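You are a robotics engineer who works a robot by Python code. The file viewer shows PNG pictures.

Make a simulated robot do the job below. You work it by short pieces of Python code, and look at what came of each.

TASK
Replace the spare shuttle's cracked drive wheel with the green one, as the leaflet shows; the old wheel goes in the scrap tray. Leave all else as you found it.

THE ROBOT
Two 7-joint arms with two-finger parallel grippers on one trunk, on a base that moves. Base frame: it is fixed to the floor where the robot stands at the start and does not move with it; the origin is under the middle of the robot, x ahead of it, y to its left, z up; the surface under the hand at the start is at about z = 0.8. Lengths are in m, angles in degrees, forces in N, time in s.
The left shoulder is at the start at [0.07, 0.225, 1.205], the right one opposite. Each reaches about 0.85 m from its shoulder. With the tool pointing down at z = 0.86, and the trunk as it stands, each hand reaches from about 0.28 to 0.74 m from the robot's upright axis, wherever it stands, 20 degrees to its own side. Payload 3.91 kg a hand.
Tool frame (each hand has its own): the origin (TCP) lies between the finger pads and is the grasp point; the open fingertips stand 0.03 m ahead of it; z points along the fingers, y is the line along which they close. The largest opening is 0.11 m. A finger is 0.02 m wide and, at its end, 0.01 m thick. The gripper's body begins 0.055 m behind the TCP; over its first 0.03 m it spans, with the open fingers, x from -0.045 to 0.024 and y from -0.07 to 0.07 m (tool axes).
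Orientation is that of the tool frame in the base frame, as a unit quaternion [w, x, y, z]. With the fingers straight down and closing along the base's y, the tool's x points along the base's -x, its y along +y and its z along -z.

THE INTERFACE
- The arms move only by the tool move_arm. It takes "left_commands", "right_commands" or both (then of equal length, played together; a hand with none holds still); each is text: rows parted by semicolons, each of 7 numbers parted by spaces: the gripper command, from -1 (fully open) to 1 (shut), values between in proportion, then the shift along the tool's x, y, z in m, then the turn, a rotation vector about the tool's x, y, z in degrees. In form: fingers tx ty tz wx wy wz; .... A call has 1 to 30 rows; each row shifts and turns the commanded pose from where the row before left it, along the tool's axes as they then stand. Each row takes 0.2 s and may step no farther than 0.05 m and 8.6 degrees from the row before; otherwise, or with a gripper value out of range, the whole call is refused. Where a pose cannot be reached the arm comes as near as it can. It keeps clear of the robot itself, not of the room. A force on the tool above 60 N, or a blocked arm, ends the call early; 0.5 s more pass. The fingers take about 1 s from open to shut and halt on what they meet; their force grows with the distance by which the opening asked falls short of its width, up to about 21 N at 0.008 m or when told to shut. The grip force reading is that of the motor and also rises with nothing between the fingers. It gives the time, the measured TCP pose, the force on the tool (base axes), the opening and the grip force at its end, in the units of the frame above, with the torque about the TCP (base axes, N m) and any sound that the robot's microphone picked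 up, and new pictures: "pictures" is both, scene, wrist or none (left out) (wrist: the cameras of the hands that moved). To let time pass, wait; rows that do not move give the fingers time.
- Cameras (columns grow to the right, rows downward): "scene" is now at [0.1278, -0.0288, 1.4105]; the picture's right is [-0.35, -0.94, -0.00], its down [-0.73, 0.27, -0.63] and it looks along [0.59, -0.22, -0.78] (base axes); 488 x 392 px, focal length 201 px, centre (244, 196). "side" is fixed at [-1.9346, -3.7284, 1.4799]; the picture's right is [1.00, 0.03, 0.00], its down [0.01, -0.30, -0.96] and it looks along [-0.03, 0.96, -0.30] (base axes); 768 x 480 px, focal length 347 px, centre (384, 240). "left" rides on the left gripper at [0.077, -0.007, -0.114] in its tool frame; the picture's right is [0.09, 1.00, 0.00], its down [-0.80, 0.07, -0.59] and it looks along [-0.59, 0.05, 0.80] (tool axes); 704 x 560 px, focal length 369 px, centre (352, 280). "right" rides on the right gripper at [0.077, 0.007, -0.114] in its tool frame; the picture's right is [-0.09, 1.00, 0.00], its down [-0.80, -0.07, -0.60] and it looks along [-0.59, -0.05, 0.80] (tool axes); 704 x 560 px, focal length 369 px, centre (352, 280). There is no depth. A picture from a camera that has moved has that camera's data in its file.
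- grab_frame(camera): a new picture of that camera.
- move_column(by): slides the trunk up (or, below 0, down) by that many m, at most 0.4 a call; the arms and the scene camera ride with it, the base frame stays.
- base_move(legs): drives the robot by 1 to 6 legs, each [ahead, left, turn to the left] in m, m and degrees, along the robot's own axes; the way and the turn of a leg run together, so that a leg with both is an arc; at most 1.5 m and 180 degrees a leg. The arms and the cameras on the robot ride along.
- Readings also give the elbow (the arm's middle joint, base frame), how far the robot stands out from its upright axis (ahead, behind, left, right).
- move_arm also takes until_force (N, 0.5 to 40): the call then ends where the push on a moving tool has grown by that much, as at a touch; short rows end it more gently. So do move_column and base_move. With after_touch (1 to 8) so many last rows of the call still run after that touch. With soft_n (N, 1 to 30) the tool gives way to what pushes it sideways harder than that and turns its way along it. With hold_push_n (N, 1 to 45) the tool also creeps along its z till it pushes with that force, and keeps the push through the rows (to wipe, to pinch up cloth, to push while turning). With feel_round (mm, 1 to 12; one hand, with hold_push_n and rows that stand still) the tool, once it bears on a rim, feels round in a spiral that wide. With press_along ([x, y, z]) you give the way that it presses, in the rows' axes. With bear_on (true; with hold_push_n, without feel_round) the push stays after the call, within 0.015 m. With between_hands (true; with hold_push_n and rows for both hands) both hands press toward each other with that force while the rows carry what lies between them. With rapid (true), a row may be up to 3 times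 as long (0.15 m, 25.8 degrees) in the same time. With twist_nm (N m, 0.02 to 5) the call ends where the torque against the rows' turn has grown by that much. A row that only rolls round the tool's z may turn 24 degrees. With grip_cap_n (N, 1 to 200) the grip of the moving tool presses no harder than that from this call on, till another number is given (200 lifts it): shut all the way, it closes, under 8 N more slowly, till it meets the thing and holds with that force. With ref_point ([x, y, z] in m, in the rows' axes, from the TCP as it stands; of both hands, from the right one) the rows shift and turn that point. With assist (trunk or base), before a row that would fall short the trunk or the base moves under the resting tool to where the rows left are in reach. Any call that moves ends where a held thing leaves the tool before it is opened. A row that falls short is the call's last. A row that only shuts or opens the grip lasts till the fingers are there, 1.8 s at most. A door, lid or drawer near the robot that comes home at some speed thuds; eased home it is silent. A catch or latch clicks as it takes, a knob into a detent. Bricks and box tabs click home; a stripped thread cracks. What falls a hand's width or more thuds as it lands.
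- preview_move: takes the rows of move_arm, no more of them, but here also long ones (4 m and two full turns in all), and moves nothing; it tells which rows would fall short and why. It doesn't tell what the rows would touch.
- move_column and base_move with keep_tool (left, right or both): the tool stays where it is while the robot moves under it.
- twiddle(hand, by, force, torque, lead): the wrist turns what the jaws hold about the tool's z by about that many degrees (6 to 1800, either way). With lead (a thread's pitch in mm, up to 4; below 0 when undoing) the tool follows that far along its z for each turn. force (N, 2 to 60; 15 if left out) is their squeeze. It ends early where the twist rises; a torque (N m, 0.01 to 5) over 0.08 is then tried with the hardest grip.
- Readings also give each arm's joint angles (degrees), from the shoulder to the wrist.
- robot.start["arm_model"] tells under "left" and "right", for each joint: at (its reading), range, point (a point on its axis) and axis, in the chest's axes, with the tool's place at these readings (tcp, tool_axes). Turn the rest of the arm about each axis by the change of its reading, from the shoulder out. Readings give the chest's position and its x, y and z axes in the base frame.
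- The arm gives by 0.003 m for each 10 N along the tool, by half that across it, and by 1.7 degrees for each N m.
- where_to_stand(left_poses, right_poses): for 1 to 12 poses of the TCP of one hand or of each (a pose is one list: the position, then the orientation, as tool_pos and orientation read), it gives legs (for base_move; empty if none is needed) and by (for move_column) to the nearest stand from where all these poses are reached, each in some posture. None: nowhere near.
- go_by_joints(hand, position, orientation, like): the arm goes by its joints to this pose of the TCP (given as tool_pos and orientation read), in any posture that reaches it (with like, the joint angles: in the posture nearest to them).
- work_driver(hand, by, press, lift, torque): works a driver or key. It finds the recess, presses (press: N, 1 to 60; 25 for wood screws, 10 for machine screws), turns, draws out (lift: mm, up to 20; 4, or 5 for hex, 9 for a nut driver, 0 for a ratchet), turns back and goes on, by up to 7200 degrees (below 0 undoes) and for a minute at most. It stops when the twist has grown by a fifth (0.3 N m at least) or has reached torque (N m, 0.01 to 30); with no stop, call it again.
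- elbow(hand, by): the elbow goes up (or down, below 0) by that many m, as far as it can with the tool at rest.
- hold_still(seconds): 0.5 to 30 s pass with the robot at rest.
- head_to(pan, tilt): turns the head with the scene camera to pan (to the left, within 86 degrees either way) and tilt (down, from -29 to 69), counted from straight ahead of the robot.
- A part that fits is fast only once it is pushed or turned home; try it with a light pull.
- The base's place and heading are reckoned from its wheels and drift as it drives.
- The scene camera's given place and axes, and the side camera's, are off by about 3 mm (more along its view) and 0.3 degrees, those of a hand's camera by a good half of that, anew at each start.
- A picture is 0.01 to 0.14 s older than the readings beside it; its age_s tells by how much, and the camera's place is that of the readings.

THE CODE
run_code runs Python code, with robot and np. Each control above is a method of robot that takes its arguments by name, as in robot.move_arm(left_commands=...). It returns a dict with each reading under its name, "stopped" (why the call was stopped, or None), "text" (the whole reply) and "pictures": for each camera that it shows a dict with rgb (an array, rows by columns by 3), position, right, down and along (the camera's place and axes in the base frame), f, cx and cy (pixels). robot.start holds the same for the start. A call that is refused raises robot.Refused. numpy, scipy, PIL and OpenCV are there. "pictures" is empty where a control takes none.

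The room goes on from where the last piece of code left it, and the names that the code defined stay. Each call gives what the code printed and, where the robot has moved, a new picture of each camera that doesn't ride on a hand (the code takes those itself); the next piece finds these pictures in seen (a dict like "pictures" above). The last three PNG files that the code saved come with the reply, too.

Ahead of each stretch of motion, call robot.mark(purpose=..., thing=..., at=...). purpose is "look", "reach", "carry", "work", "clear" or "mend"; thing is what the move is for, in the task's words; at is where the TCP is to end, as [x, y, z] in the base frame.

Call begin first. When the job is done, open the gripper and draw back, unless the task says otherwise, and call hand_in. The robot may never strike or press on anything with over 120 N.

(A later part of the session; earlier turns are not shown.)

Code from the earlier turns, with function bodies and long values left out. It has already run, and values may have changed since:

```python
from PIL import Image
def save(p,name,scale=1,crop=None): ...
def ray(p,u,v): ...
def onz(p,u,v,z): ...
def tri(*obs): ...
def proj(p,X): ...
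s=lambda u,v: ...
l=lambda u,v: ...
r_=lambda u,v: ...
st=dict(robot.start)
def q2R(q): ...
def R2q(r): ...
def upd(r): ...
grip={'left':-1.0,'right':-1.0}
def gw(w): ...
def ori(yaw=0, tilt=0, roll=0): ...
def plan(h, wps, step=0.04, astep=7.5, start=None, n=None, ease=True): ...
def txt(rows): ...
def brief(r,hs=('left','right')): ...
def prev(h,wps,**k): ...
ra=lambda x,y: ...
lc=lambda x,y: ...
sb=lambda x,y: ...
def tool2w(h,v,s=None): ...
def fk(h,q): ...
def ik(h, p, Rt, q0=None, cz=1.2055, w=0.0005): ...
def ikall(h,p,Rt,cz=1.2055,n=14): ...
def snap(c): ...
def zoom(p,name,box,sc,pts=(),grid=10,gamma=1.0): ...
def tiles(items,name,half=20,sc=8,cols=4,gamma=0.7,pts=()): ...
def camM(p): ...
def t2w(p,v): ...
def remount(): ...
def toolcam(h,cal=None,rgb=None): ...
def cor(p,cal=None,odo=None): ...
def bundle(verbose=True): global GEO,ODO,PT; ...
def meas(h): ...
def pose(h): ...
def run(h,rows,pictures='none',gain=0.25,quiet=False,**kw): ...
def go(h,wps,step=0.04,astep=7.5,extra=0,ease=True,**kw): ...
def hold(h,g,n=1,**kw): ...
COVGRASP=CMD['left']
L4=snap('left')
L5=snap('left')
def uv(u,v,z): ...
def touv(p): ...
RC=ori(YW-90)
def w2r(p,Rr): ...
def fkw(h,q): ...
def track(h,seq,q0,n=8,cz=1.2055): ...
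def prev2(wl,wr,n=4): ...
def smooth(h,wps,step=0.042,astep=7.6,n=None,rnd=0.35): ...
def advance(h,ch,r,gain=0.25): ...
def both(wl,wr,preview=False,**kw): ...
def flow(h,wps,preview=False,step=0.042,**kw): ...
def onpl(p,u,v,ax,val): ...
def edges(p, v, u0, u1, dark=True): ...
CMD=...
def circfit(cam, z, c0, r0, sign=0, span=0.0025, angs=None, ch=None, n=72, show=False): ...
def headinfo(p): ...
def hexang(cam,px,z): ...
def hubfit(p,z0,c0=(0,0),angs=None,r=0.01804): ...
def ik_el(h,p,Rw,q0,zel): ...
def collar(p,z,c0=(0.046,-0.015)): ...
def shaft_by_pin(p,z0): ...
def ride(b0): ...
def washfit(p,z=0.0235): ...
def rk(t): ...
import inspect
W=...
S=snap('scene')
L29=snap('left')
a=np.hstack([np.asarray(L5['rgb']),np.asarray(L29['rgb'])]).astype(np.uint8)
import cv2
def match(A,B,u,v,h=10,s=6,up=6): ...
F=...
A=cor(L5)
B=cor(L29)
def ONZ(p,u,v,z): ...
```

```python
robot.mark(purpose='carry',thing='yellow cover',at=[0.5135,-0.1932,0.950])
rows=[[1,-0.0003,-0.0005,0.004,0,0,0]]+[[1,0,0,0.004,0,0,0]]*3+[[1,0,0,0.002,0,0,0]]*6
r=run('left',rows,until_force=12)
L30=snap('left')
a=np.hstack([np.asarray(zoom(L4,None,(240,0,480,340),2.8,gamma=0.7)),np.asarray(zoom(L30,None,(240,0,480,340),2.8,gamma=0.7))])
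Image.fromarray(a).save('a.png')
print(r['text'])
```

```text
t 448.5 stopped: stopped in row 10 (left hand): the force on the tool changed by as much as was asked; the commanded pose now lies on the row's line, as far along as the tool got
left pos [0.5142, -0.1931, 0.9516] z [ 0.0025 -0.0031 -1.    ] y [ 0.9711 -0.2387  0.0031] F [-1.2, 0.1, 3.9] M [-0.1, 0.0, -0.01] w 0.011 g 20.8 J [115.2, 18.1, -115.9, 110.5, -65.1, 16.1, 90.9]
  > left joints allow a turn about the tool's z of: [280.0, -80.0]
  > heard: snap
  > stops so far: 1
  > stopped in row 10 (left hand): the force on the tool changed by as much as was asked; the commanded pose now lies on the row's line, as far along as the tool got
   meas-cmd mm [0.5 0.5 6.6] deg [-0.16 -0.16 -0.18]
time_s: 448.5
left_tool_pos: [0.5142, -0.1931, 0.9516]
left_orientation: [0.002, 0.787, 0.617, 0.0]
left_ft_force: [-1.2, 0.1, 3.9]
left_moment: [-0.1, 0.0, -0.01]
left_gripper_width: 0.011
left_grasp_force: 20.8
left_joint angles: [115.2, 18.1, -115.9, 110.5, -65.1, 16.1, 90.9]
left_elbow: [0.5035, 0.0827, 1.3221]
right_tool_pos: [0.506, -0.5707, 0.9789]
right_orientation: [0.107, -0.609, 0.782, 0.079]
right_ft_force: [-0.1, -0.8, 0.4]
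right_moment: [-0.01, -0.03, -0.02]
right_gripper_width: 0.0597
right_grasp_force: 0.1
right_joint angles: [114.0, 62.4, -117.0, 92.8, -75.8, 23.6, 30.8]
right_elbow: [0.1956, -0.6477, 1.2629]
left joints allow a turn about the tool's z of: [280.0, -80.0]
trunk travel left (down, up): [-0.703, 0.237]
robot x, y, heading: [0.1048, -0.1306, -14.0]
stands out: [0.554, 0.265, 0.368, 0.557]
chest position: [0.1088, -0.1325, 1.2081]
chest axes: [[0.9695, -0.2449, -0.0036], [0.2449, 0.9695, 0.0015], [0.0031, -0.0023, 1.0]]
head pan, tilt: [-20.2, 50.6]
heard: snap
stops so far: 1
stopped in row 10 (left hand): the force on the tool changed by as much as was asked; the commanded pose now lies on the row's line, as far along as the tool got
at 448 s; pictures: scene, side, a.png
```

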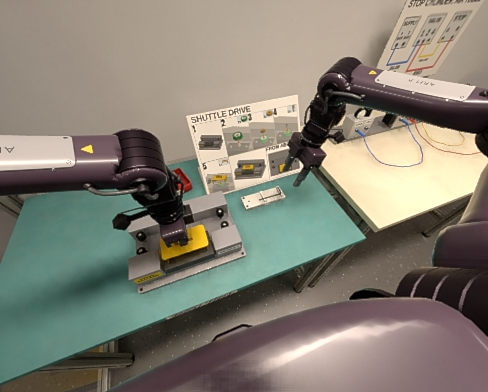

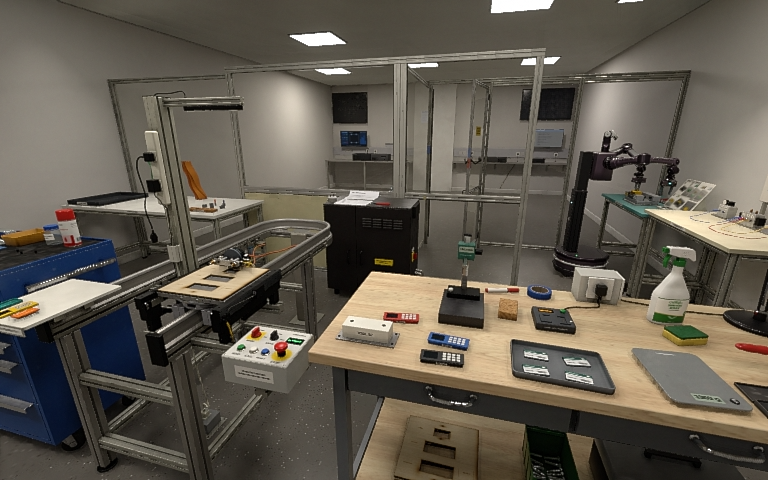

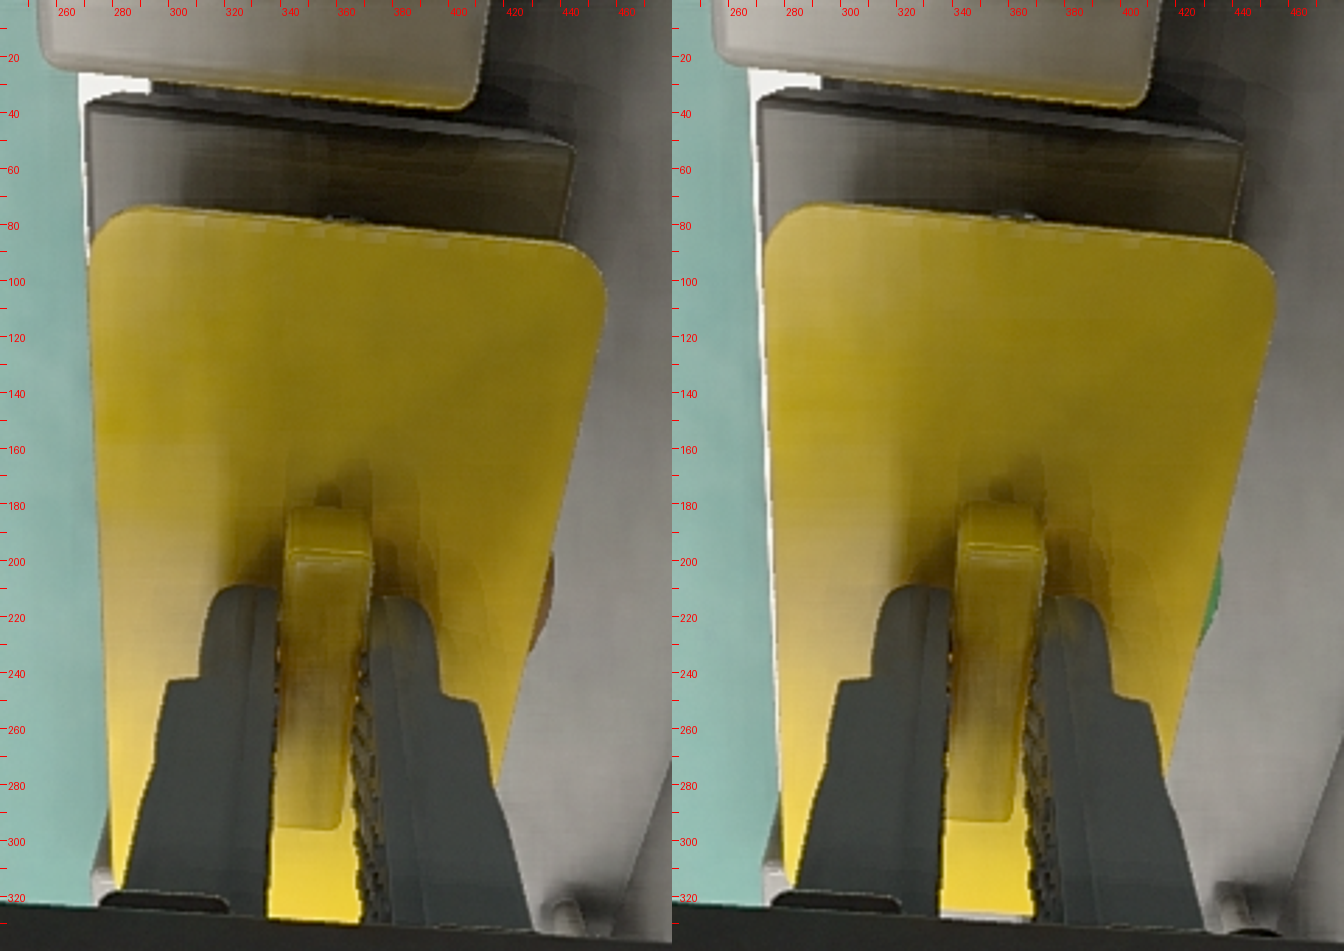

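```python
robot.mark(purpose='work',thing='yellow cover',at=[0.5142,-0.1931,0.950])
r=run('left',[[1,0,0,0.0015,0,0,0]]*5,until_force=14)
L31=snap('left')
r=run('left',[[1,0,0,-0.001,0,0,0]]*1+[[1,0,0,0,0,0,0]]*2) if False else r
print(st['left_tool_pos'],st['left_ft_force'])
```

```text
t 450.2 stopped: stopped in row 5 (left hand): the force on the tool changed by as much as was asked; the commanded pose now lies on the row's line, as far along as the tool got
left pos [0.5142, -0.1931, 0.9516] z [ 0.0012 -0.0016 -1.    ] y [ 0.9707 -0.2402  0.0016] F [-2.0, 0.2, 1.4] M [-0.02, 0.03, 0.0] w 0.011 g 21.1 J [115.0, 18.2, -115.8, 110.5, -65.3, 16.0, 90.8]
  > left joints allow a turn about the tool's z of: [280.0, -80.0]
  > stops so far: 1
  > stopped in row 5 (left hand): the force on the tool changed by as much as was asked; the commanded pose now lies on the row's line, as far along as the tool got
   meas-cmd mm [-0.   0.   7.5] deg [0.09 0.07 0.09]
[0.5142, -0.1931, 0.9516] [-2.0, 0.2, 1.4]
at 450 s; pictures: scene, side
```

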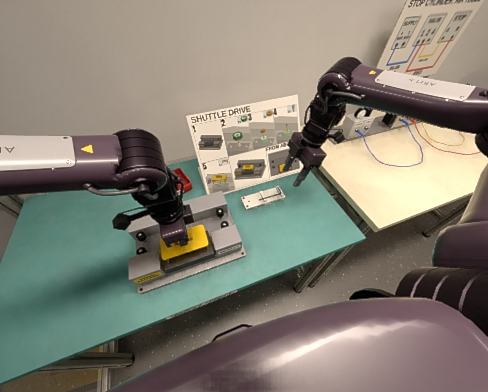

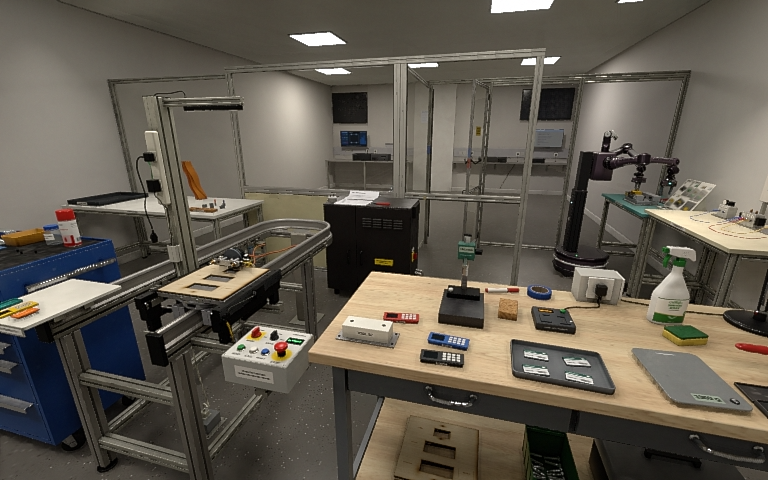

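```python
robot.mark(purpose='work',thing='yellow cover',at=[0.5142,-0.1931,0.952])
r=run('left',[[1,0,0,-0.001,0,0,0]]*2+[[1,0,0,0,0,0,0]]*2,gain=0)
L32=snap('left')
for u,v in [(273,37),(405,33),(445,325)]: print(match(L31,L32,u,v),match(L4,L32,u,v))
```

```text
t 451.1 stopped: None
left pos [0.5142, -0.1931, 0.9516] z [ 0.0012 -0.0016 -1.    ] y [ 0.9707 -0.2402  0.0016] F [-1.2, 2.0, -4.3] M [-0.09, 0.02, 0.01] w 0.011 g 21.1 J [115.1, 18.1, -115.7, 110.6, -65.4, 16.0, 91.0]
  > left joints allow a turn about the tool's z of: [280.0, -80.0]
  > stops so far: 1
   meas-cmd mm [ 0. -0. -2.] deg [0. 0. 0.]
(273.0, 37.0, 0.99924236536026) (273.0, 35.5, 0.987291157245636)
(405.0, 33.0, 0.9992892742156982) (404.8333333333333, 32.166666666666664, 0.9945456981658936)
(445.0, 325.0, 0.99693763256073) (440.5, 323.1666666666667, 0.8557981848716736)
at 451 s; pictures: scene, side
```

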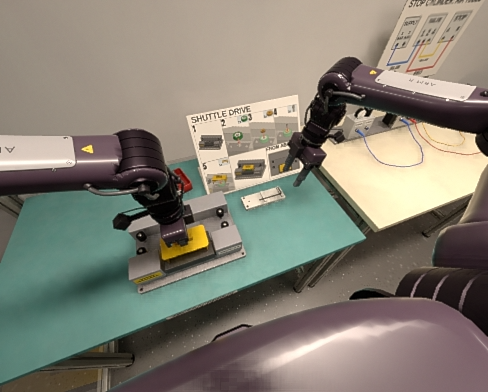

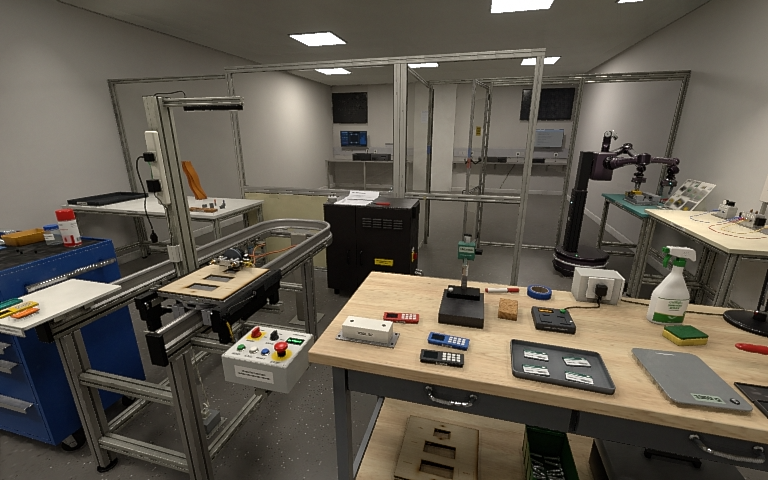

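```python
p0,R0=CMD['left']
W=[(p0+[0,0,0.05],RC,gw(0.06)),(uv(0.52,0.07,1.04),RC,gw(0.08))]
g0=grip['left'];grip['left']=gw(0.04)
rows=[[gw(0.04),0,0,0.001,0,0,0]]+smooth('left',W)
grip['left']=g0
t=robot.preview_move(left_commands=txt(rows))['text'];print(t)
if 'every row is in reach' in t:
    robot.mark(purpose='clear',thing='yellow cover',at=[float(x) for x in uv(0.52,0.07,1.04)])
    r=run('left',[[gw(0.04),0,0,0,0,0,0]],gain=0)
    if st['left_gripper_width']>0.025: r=flow('left',W)
    print(touv(np.array(st['left_elbow'])))
    L33=snap('left');S9=snap('scene');R99=snap('right')
    Image.fromarray(np.hstack([np.asarray(L33['rgb']),np.asarray(R99['rgb'])]).astype(np.uint8)).save('a.png')
    zoom(S9,'b.png',(110,90,320,310),5,gamma=0.8)
```

```text
every row is in reach
t 452.9 stopped: None
left pos [0.5141, -0.1936, 0.9515] z [ 0.  0. -1.] y [ 0.9707 -0.2402  0.    ] F [0.9, -0.2, 0.3] M [0.01, 0.02, -0.02] w 0.0404 g 0.0 J [115.0, 18.1, -115.7, 110.5, -65.4, 16.0, 90.9]
  > left joints allow a turn about the tool's z of: [280.0, -80.0]
  > stops so far: 1
   meas-cmd mm [-0.1 -0.5 -2.1] deg [0.09 0.07 0.  ]
t 455.1 stopped: None
left pos [0.5201, -0.0568, 1.0379] z [ 0.0012 -0.0016 -1.    ] y [ 0.9711 -0.2387  0.0016] F [0.4, 0.4, 0.2] M [0.0, -0.02, 0.02] w 0.0832 g 0.0 J [134.5, 44.3, -120.7, 126.5, -73.5, 25.6, 77.9]
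  > left joints allow a turn about the tool's z of: [250.0, -90.0]
  > stops so far: 1
   meas-cmd mm [-1.4  1.1 -2.1] deg [-0.09 -0.07 -0.19]
[0.3736 0.3199 1.3572]
at 455 s; pictures: scene, side, a.png, b.png
```

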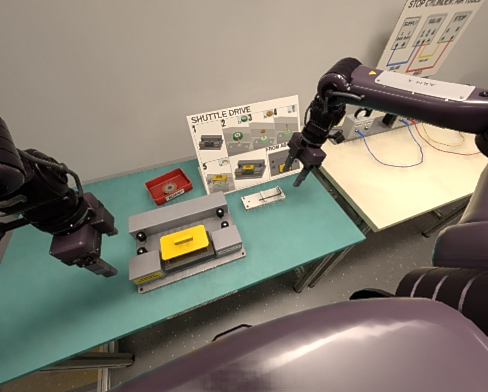

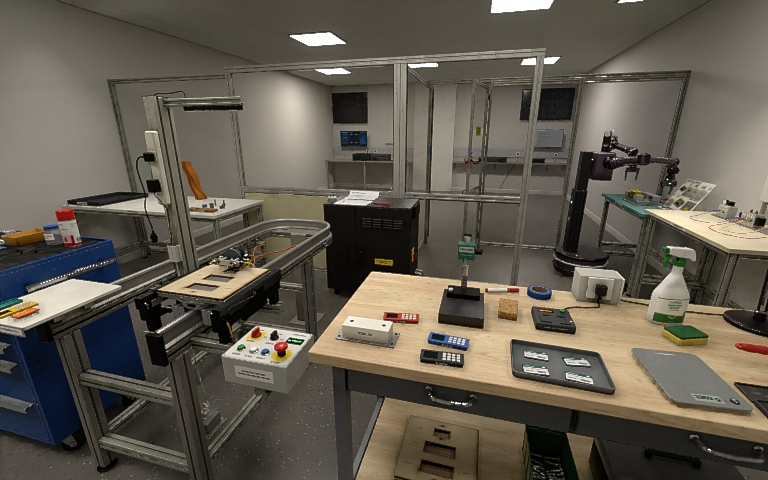

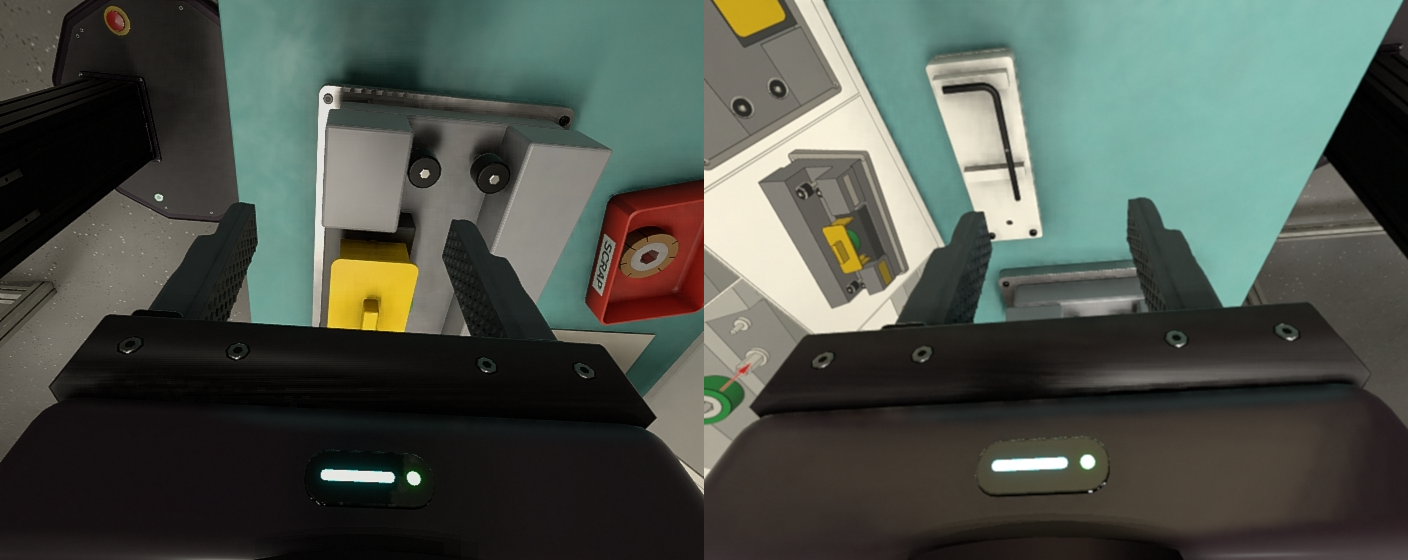

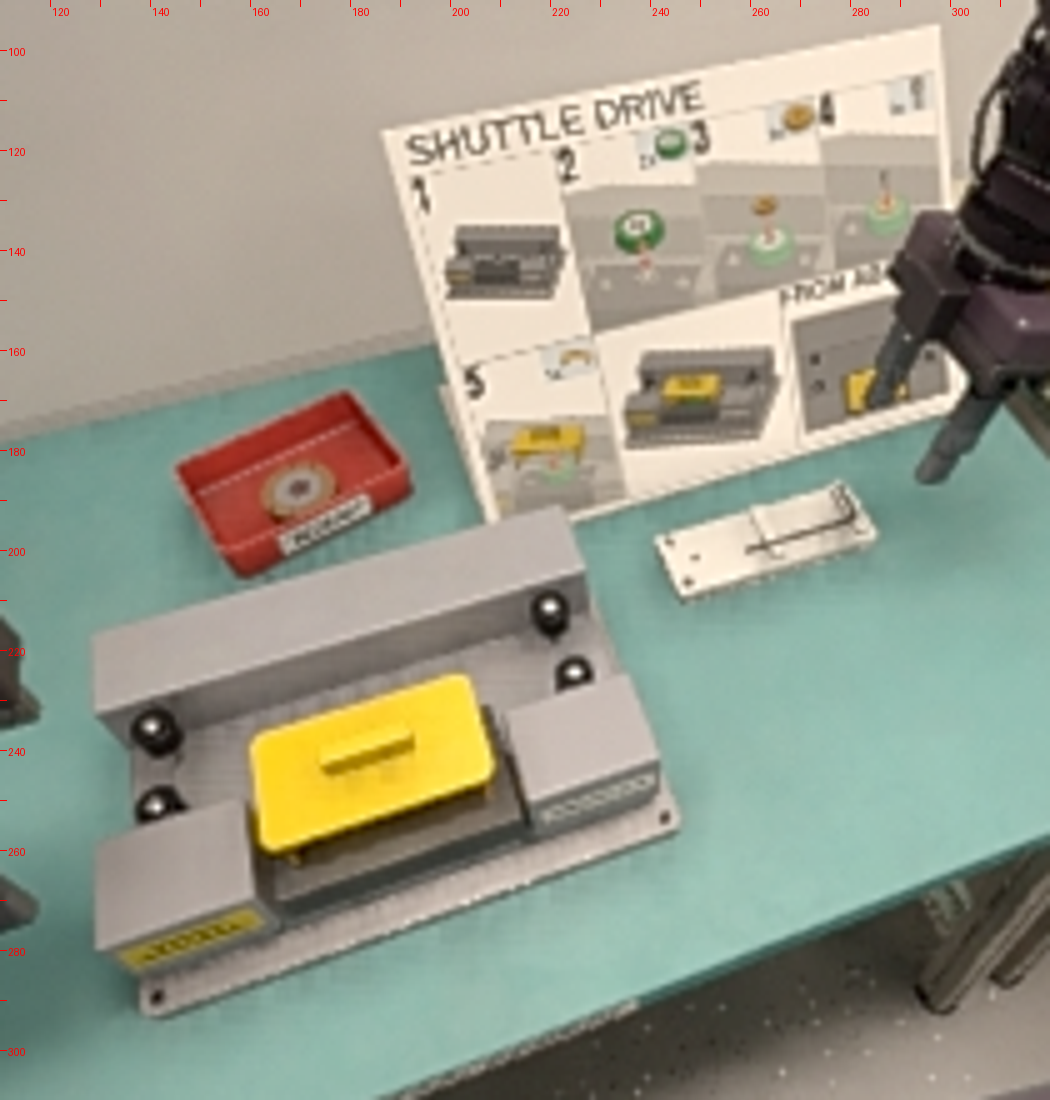

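```python
P0=robot.start['pictures']
print(list(P0))
a=np.hstack([np.asarray(zoom(P0['scene'],None,(0,0,488,392),1.6,grid=0)),np.asarray(zoom(S9,None,(0,0,488,392),1.6,grid=0))])
Image.fromarray(a).save('a.png')
if 'side' in P0:
    sd=snap('side')
    a=np.hstack([np.asarray(zoom(P0['side'],None,(500,90,768,300),2.8,grid=0)),np.asarray(zoom(sd,None,(500,90,768,300),2.8,grid=0))])
    Image.fromarray(a).save('b.png')
```

```text
['scene', 'right', 'left', 'side']
at 455 s; pictures: a.png, b.png
```

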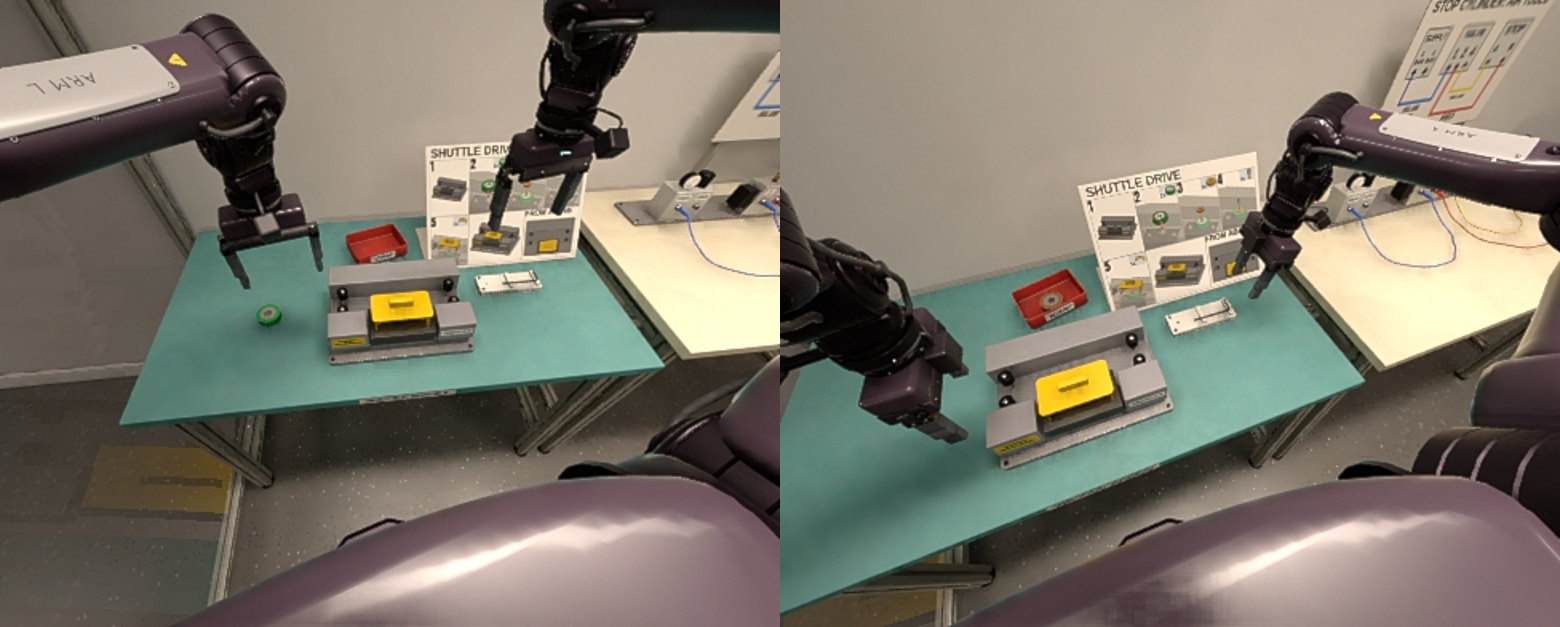

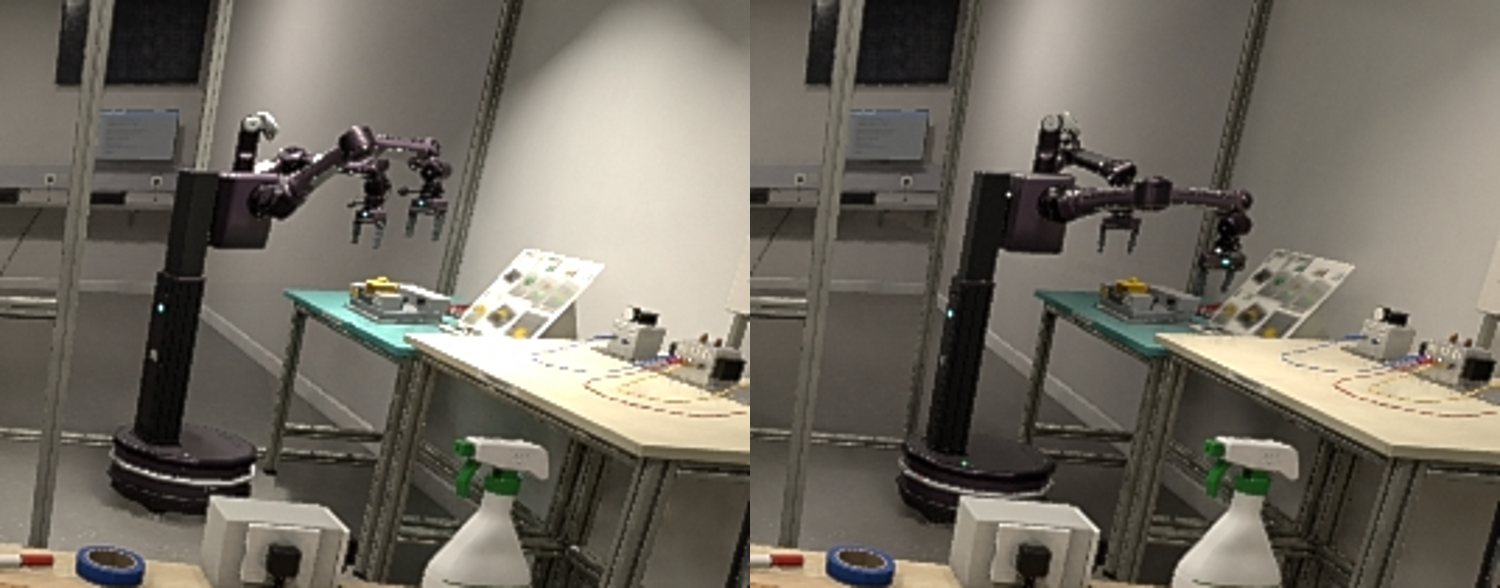

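Request:
hand_in()

```text
Handed in.
```

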